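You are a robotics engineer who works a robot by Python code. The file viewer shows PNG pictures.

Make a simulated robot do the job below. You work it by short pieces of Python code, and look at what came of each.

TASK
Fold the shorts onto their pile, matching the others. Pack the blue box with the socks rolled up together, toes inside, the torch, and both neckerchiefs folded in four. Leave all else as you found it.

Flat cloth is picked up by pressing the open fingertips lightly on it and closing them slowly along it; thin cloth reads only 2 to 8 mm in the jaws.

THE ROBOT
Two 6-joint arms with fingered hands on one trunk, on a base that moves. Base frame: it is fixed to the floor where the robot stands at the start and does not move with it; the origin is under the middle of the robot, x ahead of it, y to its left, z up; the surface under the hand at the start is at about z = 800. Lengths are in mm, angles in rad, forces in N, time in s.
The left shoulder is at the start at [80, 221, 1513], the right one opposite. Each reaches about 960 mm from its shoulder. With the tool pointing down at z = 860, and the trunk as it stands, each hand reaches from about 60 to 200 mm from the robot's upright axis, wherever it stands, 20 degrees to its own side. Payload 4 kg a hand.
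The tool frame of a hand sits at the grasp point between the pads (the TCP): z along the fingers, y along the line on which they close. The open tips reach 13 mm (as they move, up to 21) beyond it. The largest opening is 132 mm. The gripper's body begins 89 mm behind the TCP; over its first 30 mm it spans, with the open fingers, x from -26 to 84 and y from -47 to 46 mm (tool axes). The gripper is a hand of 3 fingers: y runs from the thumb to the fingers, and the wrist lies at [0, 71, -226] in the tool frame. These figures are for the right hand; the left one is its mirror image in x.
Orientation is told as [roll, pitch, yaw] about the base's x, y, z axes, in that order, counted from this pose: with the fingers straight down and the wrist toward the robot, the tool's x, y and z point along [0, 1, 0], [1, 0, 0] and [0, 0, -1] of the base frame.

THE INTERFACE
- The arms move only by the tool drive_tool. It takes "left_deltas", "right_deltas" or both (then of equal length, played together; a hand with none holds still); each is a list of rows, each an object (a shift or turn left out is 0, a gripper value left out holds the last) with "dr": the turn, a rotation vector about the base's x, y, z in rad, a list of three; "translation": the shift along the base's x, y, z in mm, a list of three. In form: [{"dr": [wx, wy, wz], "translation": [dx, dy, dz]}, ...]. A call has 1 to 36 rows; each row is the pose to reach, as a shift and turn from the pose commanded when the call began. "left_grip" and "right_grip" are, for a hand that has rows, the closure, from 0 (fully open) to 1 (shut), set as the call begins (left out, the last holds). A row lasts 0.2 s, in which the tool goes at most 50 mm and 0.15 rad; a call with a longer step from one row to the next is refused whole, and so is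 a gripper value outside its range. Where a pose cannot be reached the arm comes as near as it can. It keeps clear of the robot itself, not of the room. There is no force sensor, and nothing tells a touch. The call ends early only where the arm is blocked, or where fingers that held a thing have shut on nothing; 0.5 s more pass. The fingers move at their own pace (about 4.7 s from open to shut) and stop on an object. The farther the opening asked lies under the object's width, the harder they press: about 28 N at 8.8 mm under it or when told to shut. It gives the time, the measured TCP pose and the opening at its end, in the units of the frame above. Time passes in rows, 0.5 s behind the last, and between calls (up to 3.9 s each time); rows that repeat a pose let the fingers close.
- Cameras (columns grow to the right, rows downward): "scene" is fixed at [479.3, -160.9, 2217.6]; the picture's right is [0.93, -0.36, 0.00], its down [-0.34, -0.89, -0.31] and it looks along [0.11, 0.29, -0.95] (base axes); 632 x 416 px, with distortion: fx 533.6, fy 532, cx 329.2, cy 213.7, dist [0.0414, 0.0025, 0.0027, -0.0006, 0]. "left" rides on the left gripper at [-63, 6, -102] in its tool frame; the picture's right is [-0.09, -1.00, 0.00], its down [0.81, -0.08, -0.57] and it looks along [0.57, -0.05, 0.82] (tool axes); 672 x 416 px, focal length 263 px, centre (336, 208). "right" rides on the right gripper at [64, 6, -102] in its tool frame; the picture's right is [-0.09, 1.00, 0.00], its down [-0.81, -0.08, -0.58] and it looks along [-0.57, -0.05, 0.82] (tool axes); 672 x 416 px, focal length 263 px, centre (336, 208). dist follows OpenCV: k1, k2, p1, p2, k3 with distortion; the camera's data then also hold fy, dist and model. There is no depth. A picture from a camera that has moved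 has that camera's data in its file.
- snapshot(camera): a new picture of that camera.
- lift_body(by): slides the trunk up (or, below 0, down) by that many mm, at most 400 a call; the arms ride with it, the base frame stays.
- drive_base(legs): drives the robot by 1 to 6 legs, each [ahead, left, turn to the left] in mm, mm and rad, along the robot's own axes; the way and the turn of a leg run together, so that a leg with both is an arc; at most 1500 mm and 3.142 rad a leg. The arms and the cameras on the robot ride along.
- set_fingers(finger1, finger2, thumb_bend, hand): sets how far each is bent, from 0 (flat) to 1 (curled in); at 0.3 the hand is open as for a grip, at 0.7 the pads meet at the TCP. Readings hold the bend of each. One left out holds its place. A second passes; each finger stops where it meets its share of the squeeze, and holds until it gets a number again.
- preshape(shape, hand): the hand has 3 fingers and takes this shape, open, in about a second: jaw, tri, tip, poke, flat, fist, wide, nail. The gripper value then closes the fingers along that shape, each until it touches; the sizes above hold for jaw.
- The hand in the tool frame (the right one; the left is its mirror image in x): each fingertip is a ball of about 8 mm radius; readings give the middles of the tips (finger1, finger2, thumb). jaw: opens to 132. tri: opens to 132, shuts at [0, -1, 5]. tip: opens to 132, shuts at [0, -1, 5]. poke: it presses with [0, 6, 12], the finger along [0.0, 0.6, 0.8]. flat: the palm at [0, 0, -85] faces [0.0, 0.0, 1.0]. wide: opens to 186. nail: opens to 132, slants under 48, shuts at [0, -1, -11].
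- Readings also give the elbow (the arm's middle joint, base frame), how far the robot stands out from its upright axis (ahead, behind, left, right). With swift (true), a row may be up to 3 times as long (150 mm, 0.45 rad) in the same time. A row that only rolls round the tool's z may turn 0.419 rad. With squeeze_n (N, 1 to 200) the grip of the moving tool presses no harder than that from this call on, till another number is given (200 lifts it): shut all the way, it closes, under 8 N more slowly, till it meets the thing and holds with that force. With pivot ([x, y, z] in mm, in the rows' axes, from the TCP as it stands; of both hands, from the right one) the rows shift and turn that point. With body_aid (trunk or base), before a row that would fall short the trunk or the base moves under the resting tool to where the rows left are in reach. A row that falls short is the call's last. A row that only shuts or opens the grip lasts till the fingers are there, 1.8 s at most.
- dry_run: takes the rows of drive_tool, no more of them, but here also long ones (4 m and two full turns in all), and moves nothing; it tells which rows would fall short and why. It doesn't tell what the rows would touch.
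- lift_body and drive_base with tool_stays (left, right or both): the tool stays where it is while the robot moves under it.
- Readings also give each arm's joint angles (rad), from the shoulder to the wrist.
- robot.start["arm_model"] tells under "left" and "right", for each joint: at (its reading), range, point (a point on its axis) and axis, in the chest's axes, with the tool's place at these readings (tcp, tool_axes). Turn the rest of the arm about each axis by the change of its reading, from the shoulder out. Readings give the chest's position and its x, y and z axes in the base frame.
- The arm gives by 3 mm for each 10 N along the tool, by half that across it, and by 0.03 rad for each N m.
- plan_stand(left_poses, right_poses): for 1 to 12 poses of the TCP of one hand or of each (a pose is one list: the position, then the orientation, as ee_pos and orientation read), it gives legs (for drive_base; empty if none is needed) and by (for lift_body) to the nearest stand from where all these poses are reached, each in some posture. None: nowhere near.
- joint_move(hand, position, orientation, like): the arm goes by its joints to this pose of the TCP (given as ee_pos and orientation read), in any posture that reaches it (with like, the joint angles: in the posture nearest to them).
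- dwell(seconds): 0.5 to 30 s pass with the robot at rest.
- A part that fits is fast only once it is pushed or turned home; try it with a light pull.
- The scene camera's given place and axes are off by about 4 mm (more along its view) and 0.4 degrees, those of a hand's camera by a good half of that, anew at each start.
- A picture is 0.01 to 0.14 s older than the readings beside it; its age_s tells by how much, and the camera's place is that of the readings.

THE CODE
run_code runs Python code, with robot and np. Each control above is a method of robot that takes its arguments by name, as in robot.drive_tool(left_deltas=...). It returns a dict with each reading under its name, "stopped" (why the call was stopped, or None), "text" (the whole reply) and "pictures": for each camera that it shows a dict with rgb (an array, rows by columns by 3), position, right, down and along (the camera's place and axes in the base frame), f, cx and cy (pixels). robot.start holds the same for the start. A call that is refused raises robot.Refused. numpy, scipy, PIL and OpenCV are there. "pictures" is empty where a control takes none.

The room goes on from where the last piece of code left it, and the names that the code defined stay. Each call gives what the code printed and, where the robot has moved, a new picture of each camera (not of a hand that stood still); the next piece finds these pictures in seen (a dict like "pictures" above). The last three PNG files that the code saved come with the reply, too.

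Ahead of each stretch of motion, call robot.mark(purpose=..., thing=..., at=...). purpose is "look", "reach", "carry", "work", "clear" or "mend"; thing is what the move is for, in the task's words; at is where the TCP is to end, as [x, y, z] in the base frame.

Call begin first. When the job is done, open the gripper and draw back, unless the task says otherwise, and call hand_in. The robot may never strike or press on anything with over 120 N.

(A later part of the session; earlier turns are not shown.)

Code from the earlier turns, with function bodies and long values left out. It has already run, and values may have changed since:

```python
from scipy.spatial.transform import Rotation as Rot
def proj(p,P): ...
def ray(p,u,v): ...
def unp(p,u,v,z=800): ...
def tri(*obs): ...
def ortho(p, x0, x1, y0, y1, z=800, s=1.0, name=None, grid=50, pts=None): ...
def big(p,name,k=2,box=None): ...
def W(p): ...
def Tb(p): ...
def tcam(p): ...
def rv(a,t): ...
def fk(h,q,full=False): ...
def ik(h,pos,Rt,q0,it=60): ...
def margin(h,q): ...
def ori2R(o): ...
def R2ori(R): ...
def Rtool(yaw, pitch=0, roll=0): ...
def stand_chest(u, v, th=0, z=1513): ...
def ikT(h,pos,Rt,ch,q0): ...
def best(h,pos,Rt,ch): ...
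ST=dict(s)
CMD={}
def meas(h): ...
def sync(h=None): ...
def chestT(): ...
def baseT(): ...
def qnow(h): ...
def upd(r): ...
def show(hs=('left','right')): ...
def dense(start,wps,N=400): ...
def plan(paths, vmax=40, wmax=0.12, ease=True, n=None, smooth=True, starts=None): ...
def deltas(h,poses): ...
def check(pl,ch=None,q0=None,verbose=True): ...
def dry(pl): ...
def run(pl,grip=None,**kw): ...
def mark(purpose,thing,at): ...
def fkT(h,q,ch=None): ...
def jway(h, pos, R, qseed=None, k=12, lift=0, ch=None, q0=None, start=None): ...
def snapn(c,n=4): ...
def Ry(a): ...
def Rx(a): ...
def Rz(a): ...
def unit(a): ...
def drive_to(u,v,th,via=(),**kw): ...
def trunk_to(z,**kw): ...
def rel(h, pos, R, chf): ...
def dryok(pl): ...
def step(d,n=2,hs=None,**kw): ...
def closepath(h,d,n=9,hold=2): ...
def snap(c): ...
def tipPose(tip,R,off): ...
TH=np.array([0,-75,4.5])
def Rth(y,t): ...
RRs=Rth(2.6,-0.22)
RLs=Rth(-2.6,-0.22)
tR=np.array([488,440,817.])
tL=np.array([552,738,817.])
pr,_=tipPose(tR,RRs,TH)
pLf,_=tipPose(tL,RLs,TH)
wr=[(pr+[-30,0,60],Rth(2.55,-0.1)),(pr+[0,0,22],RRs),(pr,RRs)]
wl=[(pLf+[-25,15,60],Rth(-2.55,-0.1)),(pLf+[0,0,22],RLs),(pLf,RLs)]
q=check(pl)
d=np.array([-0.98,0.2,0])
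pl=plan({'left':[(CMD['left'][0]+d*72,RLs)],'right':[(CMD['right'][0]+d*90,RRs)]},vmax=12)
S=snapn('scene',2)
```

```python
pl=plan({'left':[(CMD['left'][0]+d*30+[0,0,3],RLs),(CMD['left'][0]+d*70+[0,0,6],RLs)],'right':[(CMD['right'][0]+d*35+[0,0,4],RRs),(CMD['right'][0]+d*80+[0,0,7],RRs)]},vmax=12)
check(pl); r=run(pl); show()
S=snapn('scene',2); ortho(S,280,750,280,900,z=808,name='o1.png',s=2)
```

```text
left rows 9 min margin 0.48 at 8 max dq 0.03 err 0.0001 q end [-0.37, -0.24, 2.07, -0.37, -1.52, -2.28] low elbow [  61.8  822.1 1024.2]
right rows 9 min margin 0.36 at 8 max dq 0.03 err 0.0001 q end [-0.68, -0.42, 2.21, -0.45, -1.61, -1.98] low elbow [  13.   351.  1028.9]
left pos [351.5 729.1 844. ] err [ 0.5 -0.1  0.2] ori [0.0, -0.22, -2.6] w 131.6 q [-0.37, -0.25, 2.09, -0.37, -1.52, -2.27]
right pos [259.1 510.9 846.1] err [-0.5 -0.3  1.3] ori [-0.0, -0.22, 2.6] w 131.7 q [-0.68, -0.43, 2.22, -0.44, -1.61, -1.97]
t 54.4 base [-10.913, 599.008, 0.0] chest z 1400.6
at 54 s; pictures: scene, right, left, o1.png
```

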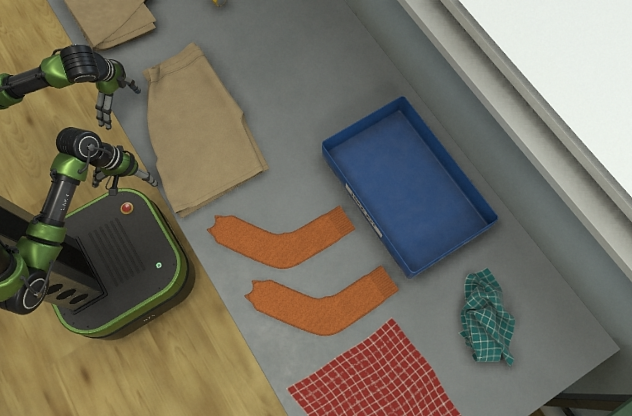

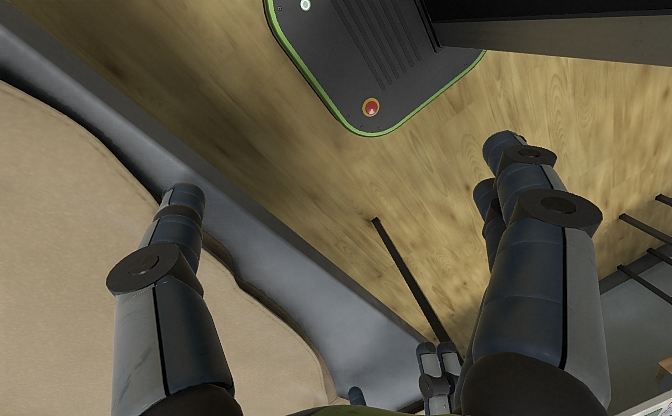

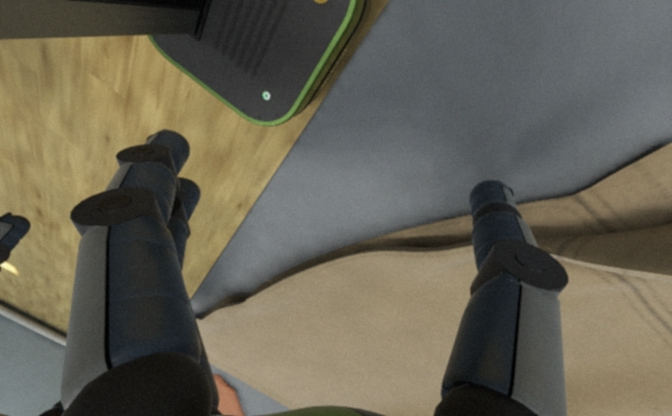

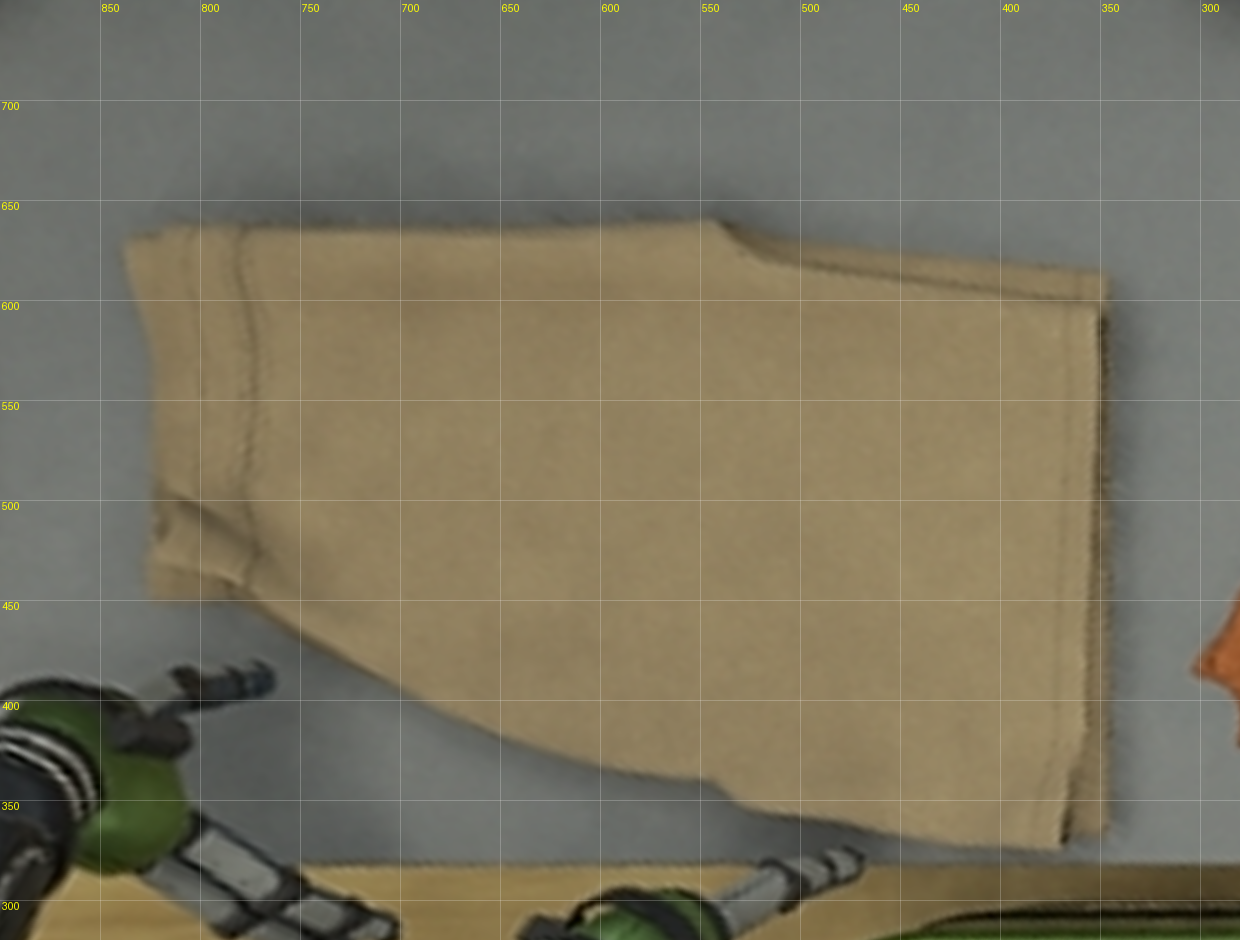

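```python
def segd(a,b,c,d):
    u=b-a; v=d-c; w=a-c; A_=u@u; B=u@v; C=v@v; D=u@w; E=v@w; den=A_*C-B*B
    s_=np.clip((B*E-C*D)/den,0,1) if den>1e-6 else 0.
    t=np.clip((B*s_+E)/C,0,1) if C>1e-9 else 0.
    s_=np.clip((B*t-D)/A_,0,1) if A_>1e-9 else 0.
    return np.linalg.norm(w+s_*u-t*v)
def caps(h,q,ch,w=30):
    c,Rc=ch; p,R,pts,_=fk(h,q,True); p=c+Rc@p; R=Rc@R; pts=c+pts@Rc.T; sg=1 if h=='right' else -1
    T=lambda x,y,z:p+R@np.array([sg*x,y,z]); k=max(50,w/2+30)
    return [(pts[1],pts[2],55),(pts[2],pts[4],48),(pts[4],pts[4],62),(pts[4],T(0,0,-125),46),(T(64,6,-102),T(30,6,-130),22),
            (T(0,40,-100),T(0,k,-35),24),(T(0,k,-35),T(0,w/2+8,5),20),(T(0,-40,-100),T(0,-k,-35),14),(T(0,-k,-35),T(0,-w/2-8,5),11)]
def clear(ql,qr,ch,w=30):
    return min(segd(a,b,c,d)-r1-r2 for a,b,r1 in caps('left',ql,ch,w) for c,d,r2 in caps('right',qr,ch,w))
print('present clearance',clear(qnow('left'),qnow('right'),chestT(),132))
def solve(h,pos,R,ch,seeds):
    out=[]
    for q0 in seeds:
        q,n=ikT(h,pos,R,ch,q0)
        if n<2e-3: out.append((margin(h,q),q))
    return max(out,key=lambda a:a[0]) if out else (-9,np.zeros(6))
yl,yr=1.05,1.9
keys=[('grasp',[600,800,820],[490,798,820],0,0,0),('top',[590,1210,1275],[590,1100,1275],np.pi/2,-0.35,1),('near',[375,1210,1085],[375,1100,1085],np.pi/2,0,1),('end',[600,1210,850],[600,1100,850],np.pi/2,0.25,1)]
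for b in [(0,950,0),(30,950,0),(0,1050,-0.2),(0,900,0),(60,900,-0.1)]:
  for z0,z1 in((1400,1580),(1480,1480)):
    o=[]
    for nm,a,c,rot,tl,hi in keys:
        ch=stand_chest(*b,z1 if hi else z0)
        ml,ql=solve('left',a,Ry(tl)@Rtool(yl+rot),ch,[[0,.5,1.3,.5,-1.3,1.5],[0,.5,1.3,.5,-1.3,2.6]]); mr,qr=solve('right',c,Ry(tl)@Rtool(yr+rot),ch,[[0,.5,1.3,-.5,-1.3,-1.5],[0,.5,1.3,-.5,-1.3,-2.6]])
        o.append('%s %.2f %.2f c%d'%(nm,ml,mr,clear(ql,qr,ch,56)))
    print(b,z0,z1,' | '.join(o))
```

```text
present clearance 95.60620093192298
(0, 950, 0) 1400 1580 grasp -9.00 0.31 c301 | top 0.37 0.13 c17 | near 0.26 0.48 c17 | end 0.36 -9.00 c331
(0, 950, 0) 1480 1480 grasp -9.00 0.49 c301 | top 0.23 0.03 c17 | near 0.05 0.35 c17 | end 0.58 -9.00 c331
(30, 950, 0) 1400 1580 grasp 0.59 0.28 c-16 | top 0.28 0.14 c17 | near 0.20 0.53 c17 | end 0.70 -9.00 c331
(30, 950, 0) 1480 1480 grasp -9.00 0.46 c297 | top 0.18 0.04 c17 | near -0.02 0.31 c18 | end 0.56 0.24 c17
(0, 1050, -0.2) 1400 1580 grasp -9.00 0.46 c306 | top 0.22 -0.02 c17 | near 0.16 0.27 c17 | end 0.55 -9.00 c331
(0, 1050, -0.2) 1480 1480 grasp -9.00 0.65 c306 | top 0.16 -0.09 c17 | near -0.07 0.18 c17 | end 0.39 -9.00 c331
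(0, 900, 0) 1400 1580 grasp 0.54 0.25 c-26 | top 0.41 0.21 c18 | near 0.31 0.54 c17 | end -9.00 -9.00 c269
(0, 900, 0) 1480 1480 grasp -9.00 0.43 c278 | top 0.22 0.11 c17 | near 0.10 0.37 c17 | end 0.67 -9.00 c331
(60, 900, -0.1) 1400 1580 grasp 0.40 0.20 c-32 | top 0.19 0.23 c17 | near 0.18 0.57 c14 | end 0.85 -9.00 c331
(60, 900, -0.1) 1480 1480 grasp 0.61 0.38 c-17 | top 0.10 0.12 c17 | near -0.05 0.33 c17 | end 0.67 -9.00 c331
at 54 s; pictures: none, as the robot has not moved
```

```python
NM=['upper','fore','wrist','hand','cam','fing1','fing2','th1','th2']
def clear2(ql,qr,ch,w=30):
    return min((round(segd(a,b,c,d)-r1-r2),NM[i],NM[j]) for i,(a,b,r1) in enumerate(caps('left',ql,ch,w)) for j,(c,d,r2) in enumerate(caps('right',qr,ch,w)))
SL=[[0,.5,1.3,.5,-1.3,1.5],[0,.5,1.3,.5,-1.3,2.6]]; SR=[[0,.5,1.3,-.5,-1.3,-1.5],[0,.5,1.3,-.5,-1.3,-2.6]]
for b in [(60,930,0),(90,950,0),(90,950,-0.15),(0,850,0),(60,800,0),(120,940,0)]:
  for yl,yr in((1.05,1.9),(1.25,1.8),(1.0,1.6),(1.3,2.1),(1.57,1.57)):
    for z0 in(1450,):
        ch=stand_chest(*b,z0)
        ml,ql=solve('left',[606,800,820],Rtool(yl),ch,SL); mr,qr=solve('right',[482,798,820],Rtool(yr),ch,SR)
        ch=stand_chest(*b,1500)
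        o=[]
        for a,c,tl in(([590,1214,1275],[590,1090,1275],-0.35),([375,1214,1085],[375,1090,1085],-0.15),([600,1214,850],[600,1090,850],0.25)):
            m1,q1=solve('left',a,Ry(tl)@Rtool(yl+np.pi/2),ch,SL); m2,q2=solve('right',c,Ry(tl)@Rtool(yr+np.pi/2),ch,SR); o.append('%.2f %.2f c%d'%(m1,m2,clear(q1,q2,ch,10)))
        print(b,yl,yr,'%.2f %.2f'%(ml,mr),clear2(ql,qr,stand_chest(*b,z0),56),o)
```

```text
(60, 930, 0) 1.05 1.9 0.61 0.33 (-3, 'fore', 'wrist') ['0.16 0.08 c31', '-0.05 0.41 c31', '0.64 0.30 c31']
(60, 930, 0) 1.25 1.8 0.74 0.27 (-16, 'fore', 'wrist') ['0.13 0.16 c31', '-0.07 0.37 c30', '0.41 0.44 c31']
(60, 930, 0) 1.0 1.6 0.57 0.16 (-16, 'fore', 'wrist') ['0.16 0.34 c32', '-0.04 0.28 c24', '0.69 0.43 c32']
(60, 930, 0) 1.3 2.1 0.76 0.46 (-1, 'fore', 'wrist') ['0.12 -0.10 c32', '-0.07 0.33 c32', '0.35 -0.01 c31']
(60, 930, 0) 1.57 1.57 0.89 0.14 (-38, 'fore', 'wrist') ['-0.07 0.36 c0', '-0.09 0.26 c0', '0.02 0.40 c0']
(90, 950, 0) 1.05 1.9 0.64 0.34 (-1, 'fore', 'wrist') ['0.05 0.06 c31', '-0.11 0.37 c31', '0.59 0.28 c31']
(90, 950, 0) 1.25 1.8 0.74 0.28 (-12, 'fore', 'wrist') ['0.02 0.14 c31', '-0.13 0.33 c29', '0.37 0.42 c31']
(90, 950, 0) 1.0 1.6 0.62 0.16 (-14, 'fore', 'wrist') ['0.06 0.30 c31', '-0.11 0.23 c21', '0.65 0.67 c31']
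(90, 950, 0) 1.3 2.1 0.77 0.47 (4, 'fore', 'wrist') ['0.02 -0.11 c32', '-0.13 0.37 c31', '0.31 0.00 c32']
(90, 950, 0) 1.57 1.57 0.91 0.15 (-34, 'fore', 'wrist') ['-0.09 0.32 c0', '-0.15 0.21 c0', '-0.02 0.70 c0']
(90, 950, -0.15) 1.05 1.9 0.58 0.35 (-5, 'fore', 'wrist') ['-0.03 0.06 c31', '-0.13 0.42 c10', '0.64 0.27 c31']
(90, 950, -0.15) 1.25 1.8 0.69 0.29 (-14, 'fore', 'wrist') ['-0.06 0.15 c31', '-0.15 0.38 c1', '0.42 0.42 c31']
(90, 950, -0.15) 1.0 1.6 0.55 0.17 (-19, 'fore', 'wrist') ['-0.02 0.32 c31', '-0.13 0.28 c-5', '0.69 0.49 c32']
(90, 950, -0.15) 1.3 2.1 0.72 0.48 (2, 'fore', 'wrist') ['-0.06 -0.11 c31', '-0.15 0.32 c20', '0.36 -0.04 c32']
(90, 950, -0.15) 1.57 1.57 0.87 0.16 (-34, 'fore', 'wrist') ['-0.08 0.35 c0', '-0.17 0.27 c-14', '0.03 0.46 c0']
(0, 850, 0) 1.05 1.9 0.24 0.30 (0, 'fore', 'wrist') ['0.26 0.19 c31', '0.17 0.52 c31', '0.82 -9.00 c331']
(0, 850, 0) 1.25 1.8 0.54 0.24 (-26, 'fore', 'wrist') ['0.29 0.29 c31', '0.14 0.48 c23', '0.59 -9.00 c331']
(0, 850, 0) 1.0 1.6 -9.00 0.14 (256, 'upper', 'fore') ['0.24 0.48 c31', '0.18 0.39 c18', '0.80 -9.00 c331']
(0, 850, 0) 1.3 2.1 0.58 0.41 (-15, 'fore', 'wrist') ['0.25 -0.01 c31', '0.13 0.34 c31', '0.53 -9.00 c331']
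(0, 850, 0) 1.57 1.57 0.76 0.12 (-51, 'fore', 'wrist') ['0.03 0.51 c0', '0.10 0.37 c-4', '0.19 -9.00 c331']
(60, 800, 0) 1.05 1.9 0.39 0.18 (-44, 'fore', 'wrist') ['0.17 0.28 c31', '0.08 0.47 c9', '0.72 -9.00 c331']
(60, 800, 0) 1.25 1.8 0.50 0.13 (-51, 'fore', 'wrist') ['0.23 0.38 c31', '0.14 0.42 c-1', '0.70 -9.00 c331']
(60, 800, 0) 1.0 1.6 0.37 0.03 (-54, 'fore', 'wrist') ['0.15 0.48 c31', '0.05 0.33 c-5', '0.70 -9.00 c331']
(60, 800, 0) 1.3 2.1 0.53 0.29 (-39, 'fore', 'wrist') ['0.24 0.08 c31', '0.13 0.47 c14', '0.64 -9.00 c331']
(60, 800, 0) 1.57 1.57 0.68 0.02 (-65, 'fore', 'wrist') ['0.09 0.47 c0', '0.09 0.31 c-24', '0.33 -9.00 c331']
(120, 940, 0) 1.05 1.9 0.59 0.30 (-3, 'fore', 'wrist') ['-0.03 0.08 c31', '-0.14 0.33 c14', '0.62 0.34 c31']
(120, 940, 0) 1.25 1.8 0.70 0.24 (-13, 'fore', 'wrist') ['-0.05 0.16 c31', '-0.15 0.28 c6', '0.40 0.47 c31']
(120, 940, 0) 1.0 1.6 0.56 0.12 (-18, 'fore', 'wrist') ['-0.02 0.29 c31', '-0.13 0.18 c-1', '0.68 0.71 c31']
(120, 940, 0) 1.3 2.1 0.73 0.43 (3, 'fore', 'wrist') ['-0.06 -0.09 c32', '-0.16 0.38 c25', '0.34 0.07 c32']
(120, 940, 0) 1.57 1.57 0.88 0.11 (-34, 'fore', 'wrist') ['-0.08 0.28 c0', '-0.17 0.16 c-10', '0.01 0.74 c0']
at 54 s; pictures: none, as the robot has not moved
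```

```python
yl,yr=1.1,1.85
for b,z0 in [((60,940,0),1450),((40,940,0),1420),((20,940,0),1400)]:
    ch=stand_chest(*b,z0)
    ml,ql=solve('left',[606,800,820],Rtool(yl),ch,SL); mr,qr=solve('right',[484,798,820],Ry(-0.15)@Rtool(yr),ch,SR)
    print(b,z0,'%.2f %.2f'%(ml,mr),ql.round(2).tolist(),qr.round(2).tolist(),clear2(ql,qr,ch,56))
    for b2 in[(-60,1100,0),(-90,1050,0),(-40,1050,0),(-100,1130,0)]:
        ch=stand_chest(*b2,z0); o=[]
        for a,c,tl in(([590,1214,1275],[590,1092,1275],-0.55),([375,1214,1085],[375,1092,1085],-0.25),([600,1214,850],[600,1092,850],0.3)):
            m1,q1=solve('left',a,Ry(tl)@Rtool(yl+np.pi/2),ch,SL); m2,q2=solve('right',c,Ry(tl)@Rz(np.pi/2)@Ry(-0.15)@Rtool(yr),ch,SR); o.append('%.2f %.2f c%d'%(m1,m2,clear(q1,q2,ch,10)))
        print('   ',b2,o)
```

```text
(60, 940, 0) 1450 0.59 0.41 [-0.54, 0.66, 0.63, 0.73, -1.31, 1.44] [-0.47, -0.15, 1.74, -0.75, -1.6, -1.35] (18, 'fore', 'wrist')
    (-60, 1100, 0) ['0.17 -0.12 c48', '0.05 0.13 c48', '0.25 -0.15 c48']
    (-90, 1050, 0) ['0.24 -0.07 c48', '0.10 0.18 c48', '0.40 -9.00 c331']
    (-40, 1050, 0) ['0.21 -0.06 c48', '-0.02 0.20 c48', '0.31 -0.03 c48']
    (-100, 1130, 0) ['0.16 -0.17 c48', '0.01 0.01 c48', '-9.00 -9.00 c269']
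(40, 940, 0) 1420 0.62 0.36 [-0.53, 0.7, 0.66, 0.71, -1.37, 1.47] [-0.44, -0.11, 1.78, -0.75, -1.65, -1.43] (10, 'fore', 'wrist')
    (-60, 1100, 0) ['0.16 -0.13 c48', '0.01 0.10 c48', '0.22 -0.12 c48']
    (-90, 1050, 0) ['0.22 -0.08 c48', '0.06 0.16 c48', '0.34 -9.00 c331']
    (-40, 1050, 0) ['0.20 -0.08 c48', '-0.07 0.15 c48', '0.28 -0.01 c48']
    (-100, 1130, 0) ['0.15 -0.17 c48', '0.01 0.00 c48', '0.24 -0.24 c48']
(20, 940, 0) 1400 0.56 0.33 [-0.51, 0.76, 0.59, 0.71, -1.38, 1.46] [-0.42, -0.06, 1.79, -0.76, -1.67, -1.48] (7, 'fore', 'wrist')
    (-60, 1100, 0) ['0.16 -0.13 c48', '-0.02 0.08 c48', '0.20 -0.10 c48']
    (-90, 1050, 0) ['0.21 -0.09 c48', '0.03 0.14 c48', '0.31 -0.08 c48']
    (-40, 1050, 0) ['0.18 -0.08 c48', '-0.10 0.13 c48', '0.27 0.00 c48']
    (-100, 1130, 0) ['0.15 -0.17 c48', '0.01 -0.00 c48', '0.21 -0.20 c48']
at 54 s; pictures: none, as the robot has not moved
```

```python
yl,yr=1.05,1.85
RLg=Rtool(yl); RRg=Ry(-0.17)@Rtool(yr)
chf=stand_chest(40,945,0,1400)
ml,ql=solve('left',[606,800,910],RLg,chf,SL); mr,qr=solve('right',[484,798,910],RRg,chf,SR); print(ml,mr,clear2(ql,qr,chf,56))
ml,ql2=solve('left',[606,800,820],RLg,chf,SL); mr,qr2=solve('right',[484,798,820],RRg,chf,SR); print(ml,mr,clear2(ql2,qr2,chf,56))
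pL=rel('left',[606,800,910],RLg,chf); pr=rel('right',[484,798,910],RRg,chf)
def checkc(pl,ch=None,w=30,q0=None):
    ch=ch or chestT(); q={h:(q0[h] if q0 else qnow(h)) for h in('left','right')}; out=[]; low={h:1e9 for h in q}
    for i in range(len(next(iter(pl.values())))):
        for h in pl: q[h],_=ikT(h,*pl[h][i],ch,q[h])
        out.append(clear2(q['left'],q['right'],ch,w)+(i,))
    print('clear',min(out))
wl=jway('left',*pL,ql,lift=70); wr=jway('right',*pr,qr,lift=40)
print(np.array([np.r_[a[0],b[0]] for a,b in zip(wl,wr)]))
pl=plan({'left':wl,'right':wr},vmax=45,wmax=0.14); check(pl); checkc(pl,w=80); print(dryok(pl))
```

```text
0.335546801472719 0.14888422031165138 (-5, 'fore', 'wrist')
0.5642764035292789 0.3386124275343956 (9, 'fore', 'wrist')
[[382.1 674.  858.1 274.3 509.7 858.5]
 [417.1 625.  879.4 289.  507.5 871.8]
 [454.7 584.4 903.2 303.8 504.8 884.2]
 [492.7 553.  925.2 318.4 501.5 895.2]
 [528.6 530.4 942.  332.9 497.6 904.1]
 [559.8 515.1 951.1 347.3 493.1 910.9]
 [583.6 505.  952.  361.5 488.  915.3]
 [597.7 497.7 945.5 375.5 482.3 917.5]
 [601.1 490.8 934.4 389.1 476.1 917.8]
 [593.3 482.4 922.4 402.5 469.2 916.6]
 [575.6 471.1 913.6 415.6 461.8 914.4]
 [550.2 456.4 912.3 428.2 453.8 911.9]]
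left rows 30 min margin 0.21 at 15 max dq 0.15 err 0.0000 q end [-0.53, 0.65, 1.06, 0.7, -1.67, 1.67] low elbow [  67.9  819.6 1024.2]
right rows 30 min margin 0.14 at 22 max dq 0.02 err 0.0002 q end [-0.43, -0.08, 2.08, -0.8, -1.86, -1.65] low elbow [  65.2  377.9 1024. ]
clear (-5, 'fore', 'wrist', 29)
left hand would fall short: row 25, 26, 27, 28, 29, 30 (row 25: joint 5 at its end (1 is at the shoulder); short by 6.0 mm and 5.236 rad; another posture of the arm reaches the last pose; with body_aid the robot looks for a place from which the rows are in reach)
left fingertips at the last pose, as now bent (base frame): [[483.0, 623.0, 906.0], [460.0, 631.0, 907.0], [426.0, 485.0, 908.0]]
right fingertips at the last pose, as now bent (base frame): [[286.0, 589.0, 901.0], [306.0, 601.0, 906.0], [365.0, 463.0, 912.0]]
False
at 54 s; pictures: scene
```

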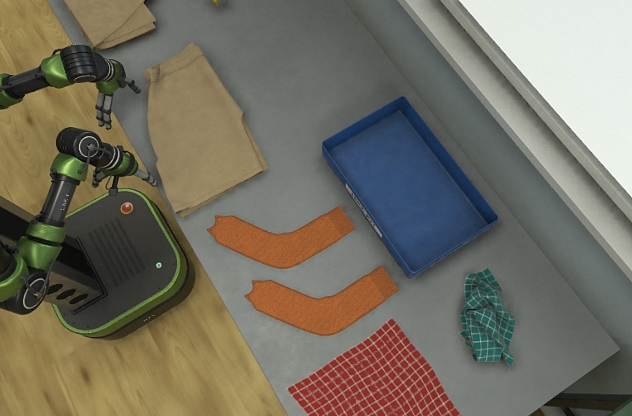

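```python
def deltas(h,poses):
    p0,Rr=CMD[h]; out=[]; prev=np.zeros(3)
    for p,R in poses:
        r=Rot.from_matrix(R@Rr.T).as_rotvec(); n=np.linalg.norm(r)
        if n>1e-6:
            alt=r*(1-2*np.pi/n)
            if np.linalg.norm(alt-prev)<np.linalg.norm(r-prev): r=alt
        prev=r; out.append({'translation':W(np.asarray(p)-p0).round(2).tolist(),'dr':W(r).round(4).tolist()})
    return out
pL=rel('left',[620,805,905],RLg,chf); pr=rel('right',[470,798,905],RRg,chf)
wl=jway('left',*pL,ql,lift=45); wr=jway('right',*pr,qr,lift=25)
pl=plan({'left':wl,'right':wr},vmax=45,wmax=0.135); check(pl); checkc(pl,w=60)
if dryok(pl):
    mark('reach','shorts',[484,798,820]); r=run(pl,grip={'left':0.57,'right':0.57}); show()
    if not r['stopped']:
        r=drive_to(40,945,0); snap('scene'); sync(); show()
```

```text
left rows 31 min margin 0.29 at 18 max dq 0.14 err 0.0000 q end [-0.51, 0.69, 0.99, 0.7, -1.65, 1.63] low elbow [  66.   820.3 1024.2]
right rows 31 min margin 0.15 at 30 max dq 0.02 err 0.0002 q end [-0.45, -0.12, 2.1, -0.8, -1.86, -1.62] low elbow [  61.1  375.8 1024.1]
clear (10, 'fore', 'wrist', 30)
left pos [564.6 460.6 907. ] err [ 0.4 -0.8 -0.3] ori [0.0, -0.0, 1.06] w 56.6 q [-0.52, 0.67, 1.02, 0.7, -1.66, 1.65]
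right pos [414.3 452.7 907.5] err [ 0.1 -1.   0.6] ori [-0.17, 0.04, 1.86] w 56.7 q [-0.46, -0.13, 2.12, -0.8, -1.86, -1.63]
t 61.0 base [-10.913, 599.008, 0.0] chest z 1400.6
left pos [614.6 805.7 907.2] err [0. 0. 0.] ori [0.0, -0.0, 1.05] w 56.6 q [-0.52, 0.67, 1.02, 0.7, -1.66, 1.65]
right pos [464.1 798.1 907.5] err [0. 0. 0.] ori [-0.17, 0.04, 1.85] w 56.7 q [-0.46, -0.13, 2.12, -0.8, -1.86, -1.63]
t 63.8 base [41.269, 943.509, 0.002] chest z 1400.6
at 64 s; pictures: scene, right, left
```

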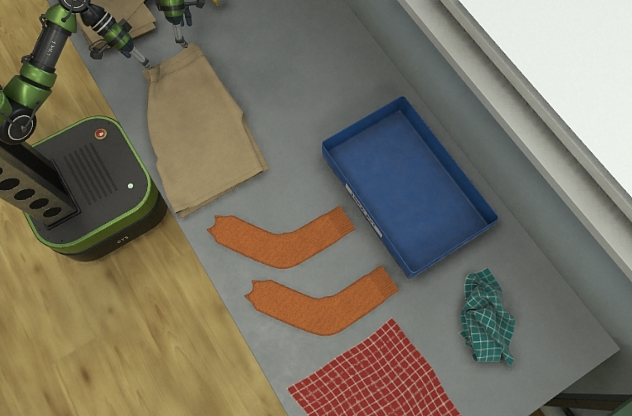

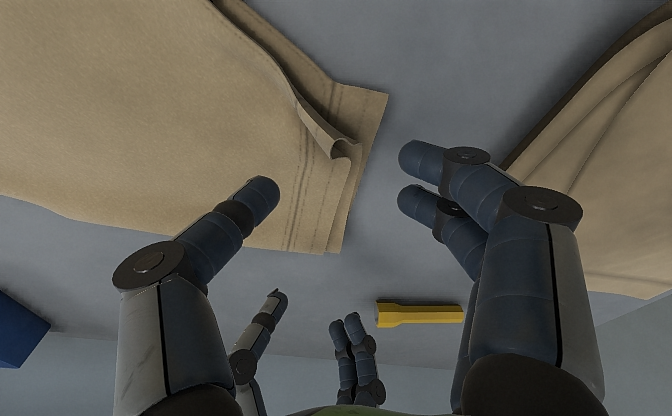

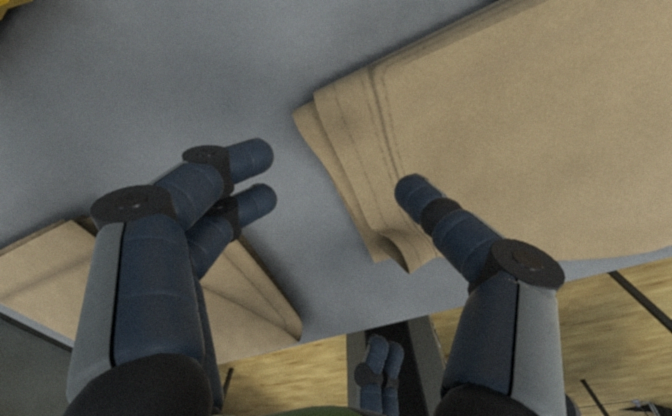

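```python
Rc_=snapn('right'); Lc_=snapn('left'); S=snapn('scene')
ortho(Rc_,380,700,700,1000,z=806,name='o1.png',s=3,grid=25); ortho(Lc_,380,700,700,1000,z=806,name='o2.png',s=3,grid=25); big(Rc_,'a.png',5,(220,40,420,280))
print('near bottom corner',tri((Rc_,388,93),(Lc_,376,263)))
print('far top corner',tri((Rc_,322,253),(Lc_,313,93)),'far low',tri((Rc_,341,253),(Lc_,293,113)))
print('curl',tri((Rc_,362,143),(Lc_,409,273)))
```

```text
near bottom corner (array([452.2, 829.9, 802. ]), [1.4213705341039828, 0.8963216969021376])
far top corner (array([643.5, 811.6, 812.1]), [1.320457765967316, 2.255129118739876]) far low (array([637.3, 832.4, 812.4]), [2.3081840943341128, 3.710209644787584])
curl (array([470.7, 804.8, 845.2]), [15.253672556423048, 10.533365052427094])
at 64 s; pictures: o1.png, o2.png, a.png
```

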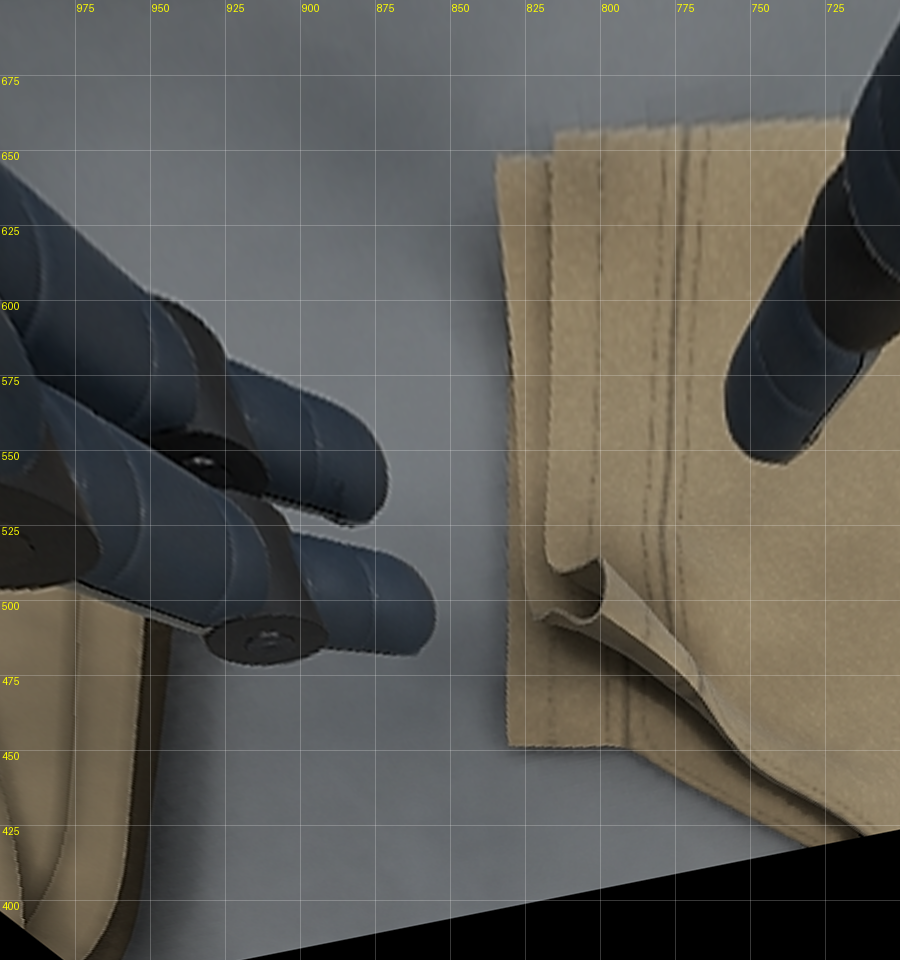

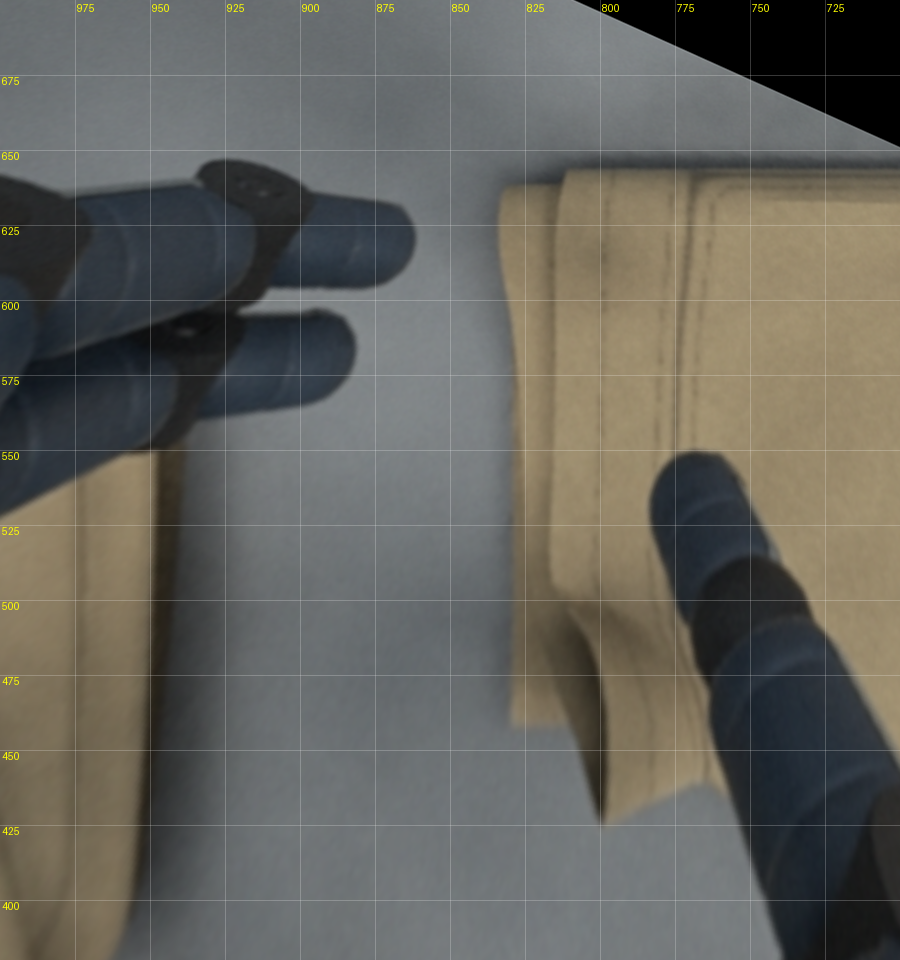

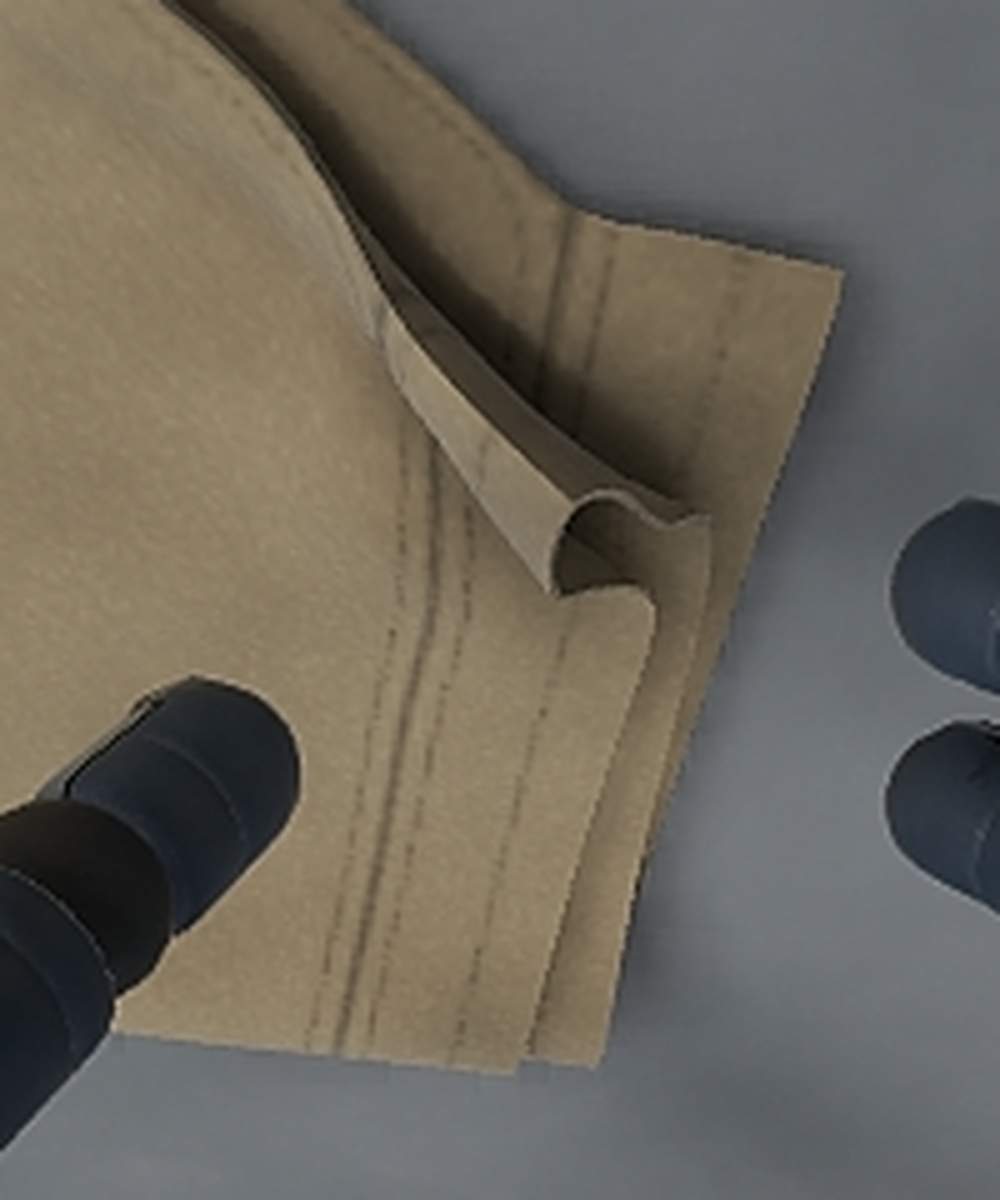

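```python
yl,yr=1.27,1.82
RLg=Rtool(yl)@Rx(0.05); RRg=Ry(-0.13)@Rtool(yr)@Rx(0.04)
def tips(p,R,w):
    return np.array([p+R@np.array(o) for o in([12,w/2+7.5,5.3],[-12,w/2+7.5,5.3],[0,-w/2-8.7,4.3])])
gl=np.array([607,800,816.]); gr=np.array([484,798,816.])
print(tips(gl,RLg,68)); print(tips(gr,RRg,68))
wr=[([505,765,880],RRg),([522,752,835],RRg),([518,756,823],RRg),([500,778,822],RRg),(gr+[0,0,4],RRg)]
wl=[([645,790,890],RLg),([650,780,860],RLg),([645,782,850],RLg),([625,792,835],RLg),(gl+[0,0,4],RLg)]
pl=plan({'left':wl,'right':wr},vmax=14); check(pl); checkc(pl,w=68); print(dryok(pl))
```

```text
[[607.7 842.9 808.6]
 [630.7 835.8 808.6]
 [594.3 759.1 813.8]]
[[463.3 835.  806.3]
 [486.3 840.9 809.3]
 [494.8 756.5 814.8]]
left rows 15 min margin 0.37 at 0 max dq 0.08 err 0.0001 q end [-0.51, 0.64, 0.8, 0.75, -1.33, 1.64] low elbow [ 339.7 1041.5 1123.7]
right rows 15 min margin 0.16 at 0 max dq 0.04 err 0.0002 q end [-0.44, -0.08, 1.8, -0.79, -1.72, -1.45] low elbow [ 118.6  724.4 1023.9]
clear (-2, 'fore', 'wrist', 14)
True
at 64 s; pictures: scene
```

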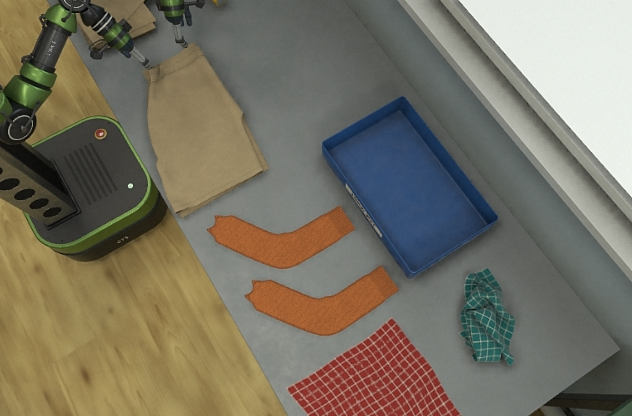

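```python
RLg=Rtool(yl)@Rx(0.045); RRg=Ry(-0.12)@Rtool(yr)@Rx(0.01)
wr=[([510,762,880],RRg),([526,750,840],RRg),([520,756,824],RRg),([500,778,823],RRg),(gr+[0,0,4],RRg)]
wl=[([645,790,890],RLg),([655,780,862],RLg),([648,782,850],RLg),([625,792,835],RLg),(gl+[0,0,3],RLg)]
pl=plan({'left':wl,'right':wr},vmax=14)
mark('reach','shorts',gr); r=run(pl,grip={'left':0.485,'right':0.485}); show()
```

```text
left pos [607.1 799.3 819.3] err [ 0.1 -0.7  0.3] ori [-0.0, 0.04, 1.27] w 67.1 q [-0.52, 0.62, 0.84, 0.74, -1.34, 1.65]
right pos [484.2 797.4 820.8] err [ 0.2 -0.6  0.8] ori [-0.12, 0.04, 1.82] w 66.4 q [-0.42, -0.09, 1.83, -0.75, -1.72, -1.48]
t 67.3 base [41.269, 943.509, 0.002] chest z 1400.7
at 67 s; pictures: scene, right, left
```

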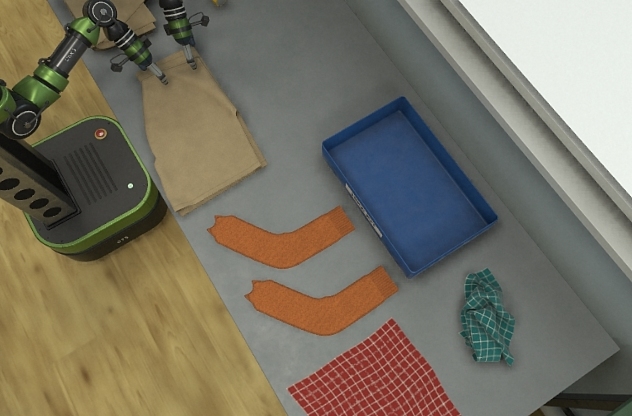

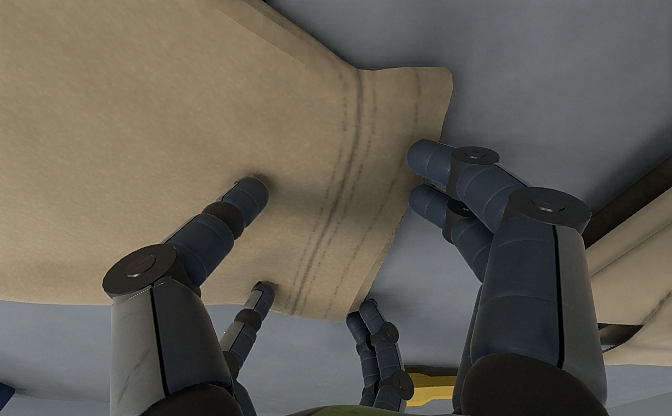

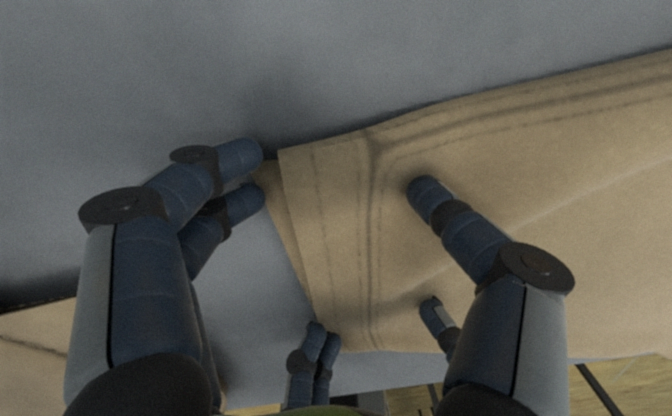

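```python
Rc_=snapn('right'); Lc_=snapn('left'); S=snapn('scene')
tp=list(tips(*meas('left'),67))+list(tips(*meas('right'),67))
ortho(Rc_,380,680,700,950,z=806,name='o1.png',s=3,grid=25,pts=tp); ortho(Lc_,380,680,700,950,z=806,name='o2.png',s=3,grid=25,pts=tp); ortho(S,280,750,280,950,z=806,name='a.png',s=2,pts=tp)
```

```text
at 67 s; pictures: o1.png, o2.png, a.png
```

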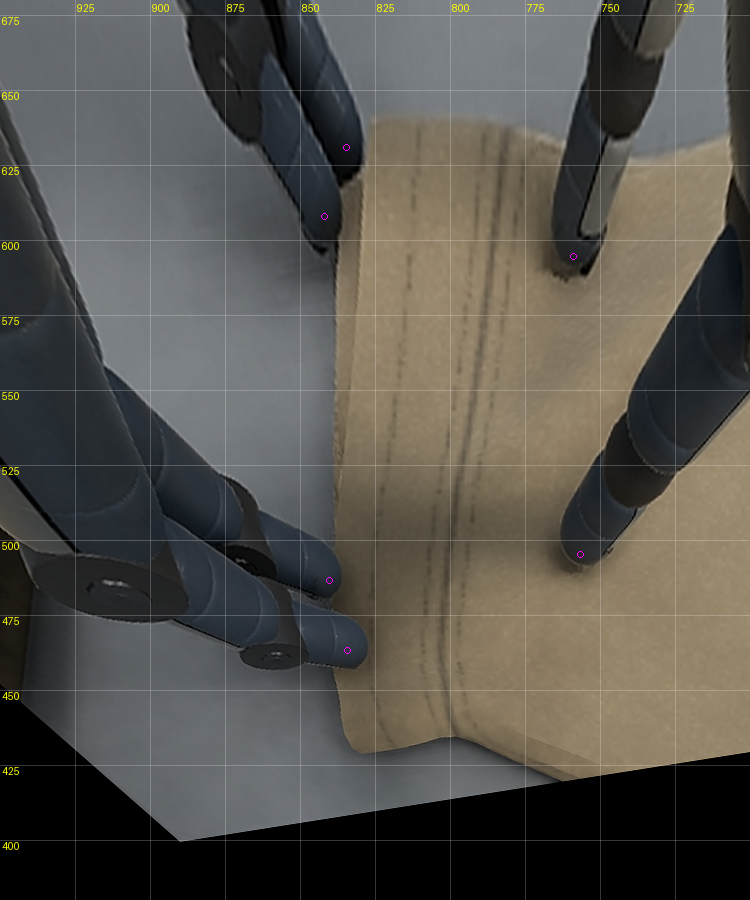

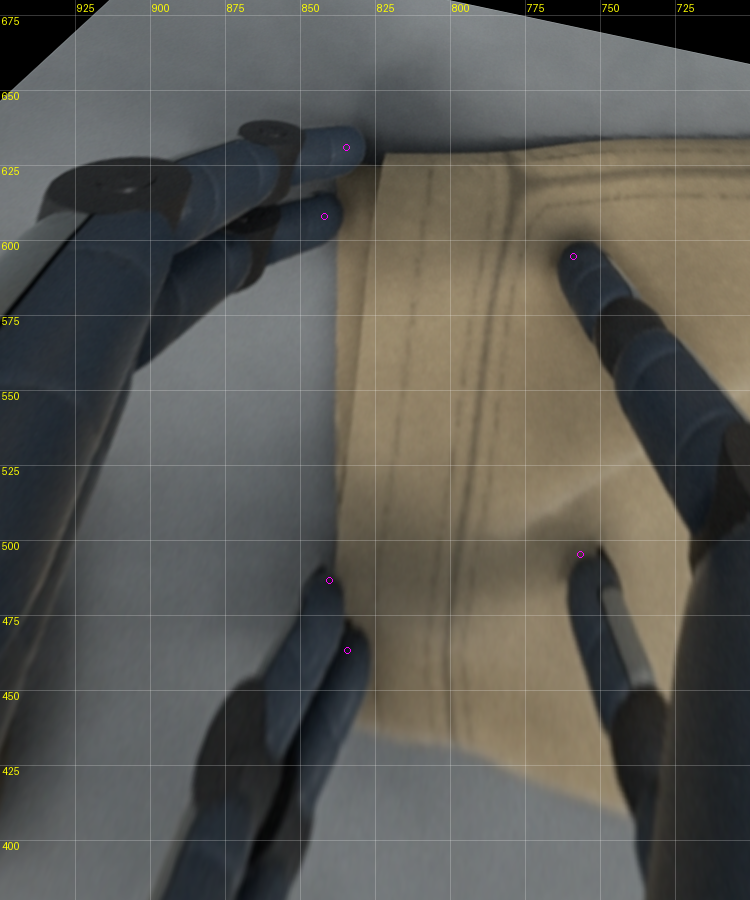

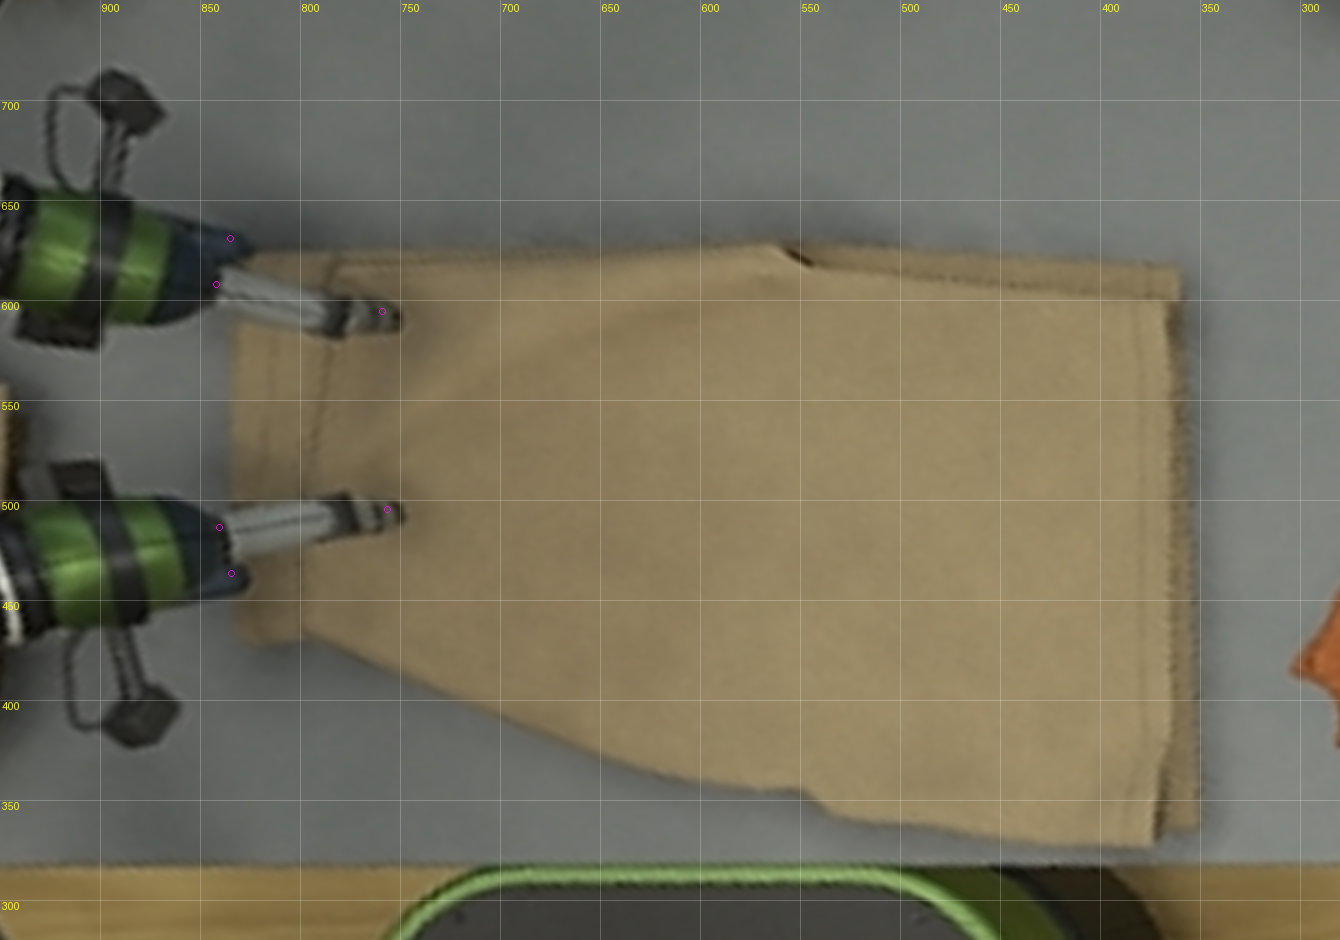

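```python
gl=np.array([599,802,813.5]); gr=np.array([480,801,815.])
r=run({'left':[(gl+[3,-1,4],RLg),(gl,RLg)],'right':[(gr+[1,-1,4],RRg),(gr,RRg)]}); show()
mark('reach','shorts',gr-unit(yr)*28)
r=run({'left':closepath('left',-unit(yl)*28,11,2),'right':closepath('right',-unit(yr)*28,11,2)},grip={'left':1,'right':1}); show(); print(ST['left_fingertips'],ST['right_fingertips'])
```

```text
left pos [599.8 800.9 816. ] err [ 0.8 -1.1  2.5] ori [-0.01, 0.04, 1.27] w 67.3 q [-0.52, 0.6, 0.87, 0.74, -1.34, 1.66]
right pos [480.7 800.8 819.4] err [ 0.7 -0.2  4.4] ori [-0.12, 0.03, 1.82] w 66.8 q [-0.43, -0.1, 1.83, -0.75, -1.72, -1.46]
t 68.2 base [41.269, 943.509, 0.002] chest z 1400.9
left pos [590.5 774.2 816. ] err [-0.2 -1.   2.5] ori [-0.0, 0.04, 1.27] w 6.8 q [-0.57, 0.63, 0.82, 0.74, -1.3, 1.68]
right pos [486.7 775.  819.4] err [-0.2  1.1  4.4] ori [-0.12, 0.03, 1.82] w 21.8 q [-0.35, -0.11, 1.84, -0.74, -1.67, -1.52]
t 71.4 base [41.269, 943.509, 0.002] chest z 1400.7
[[-12.4, 7.5, 6.4], [11.2, 11.9, 6.1], [0.3, -14.9, 3.9]] [[12.5, 43.7, 4.5], [-11.3, 29.5, 5.6], [-0.5, -4.6, 4.8]]
at 71 s; pictures: scene, right, left
```

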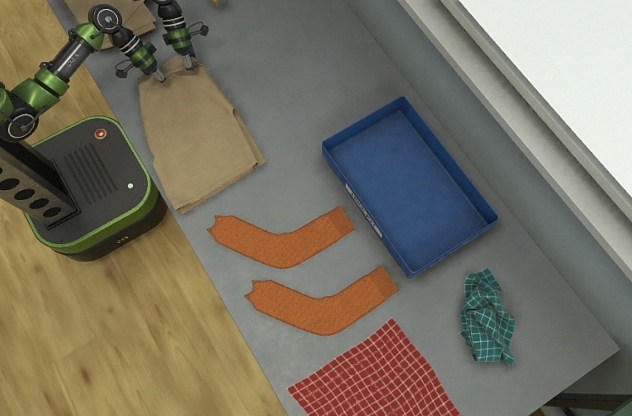

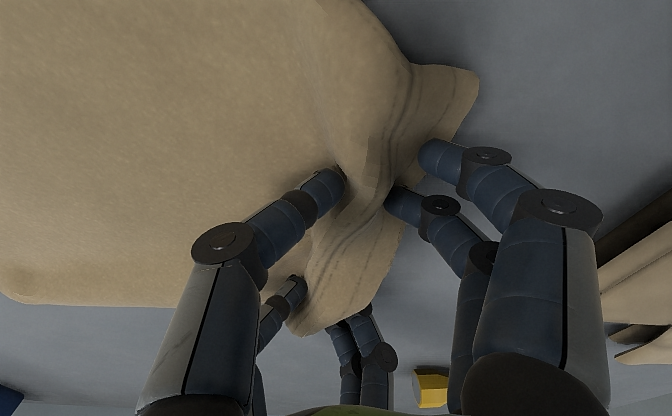

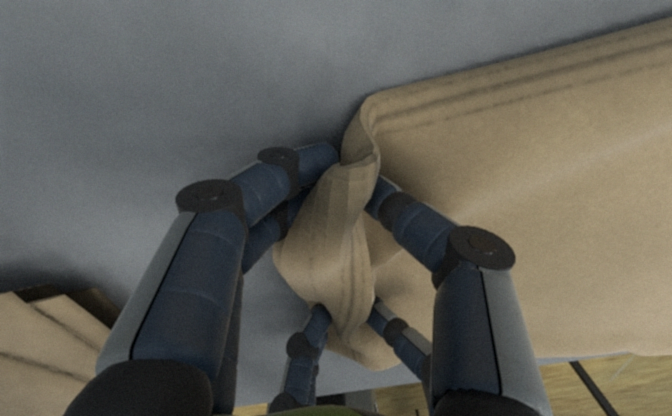

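```python
p,R=CMD['right']
r=run({'right':[(p+[0,0,min(3.2,1.6*(i+1))],R) for i in range(7)]},grip={'right':1}); show(); print(ST['left_fingertips'],ST['right_fingertips'])
```

```text
left pos [590.4 773.6 815.4] err [-0.3 -1.6  1.9] ori [-0.0, 0.04, 1.27] w 3.1 q [-0.57, 0.62, 0.82, 0.74, -1.3, 1.68]
right pos [486.4 774.  820.1] err [-0.5  0.1  1.9] ori [-0.12, 0.04, 1.82] w 10.4 q [-0.36, -0.11, 1.84, -0.75, -1.67, -1.52]
t 74.0 base [41.269, 943.509, 0.002] chest z 1400.7
[[-11.8, 2.8, 5.8], [11.8, 4.9, 5.2], [-0.2, -14.7, 2.8]] [[12.3, 25.9, 4.6], [-12.2, 21.9, 5.2], [0.4, 5.4, 0.5]]
at 74 s; pictures: scene, right, left
```

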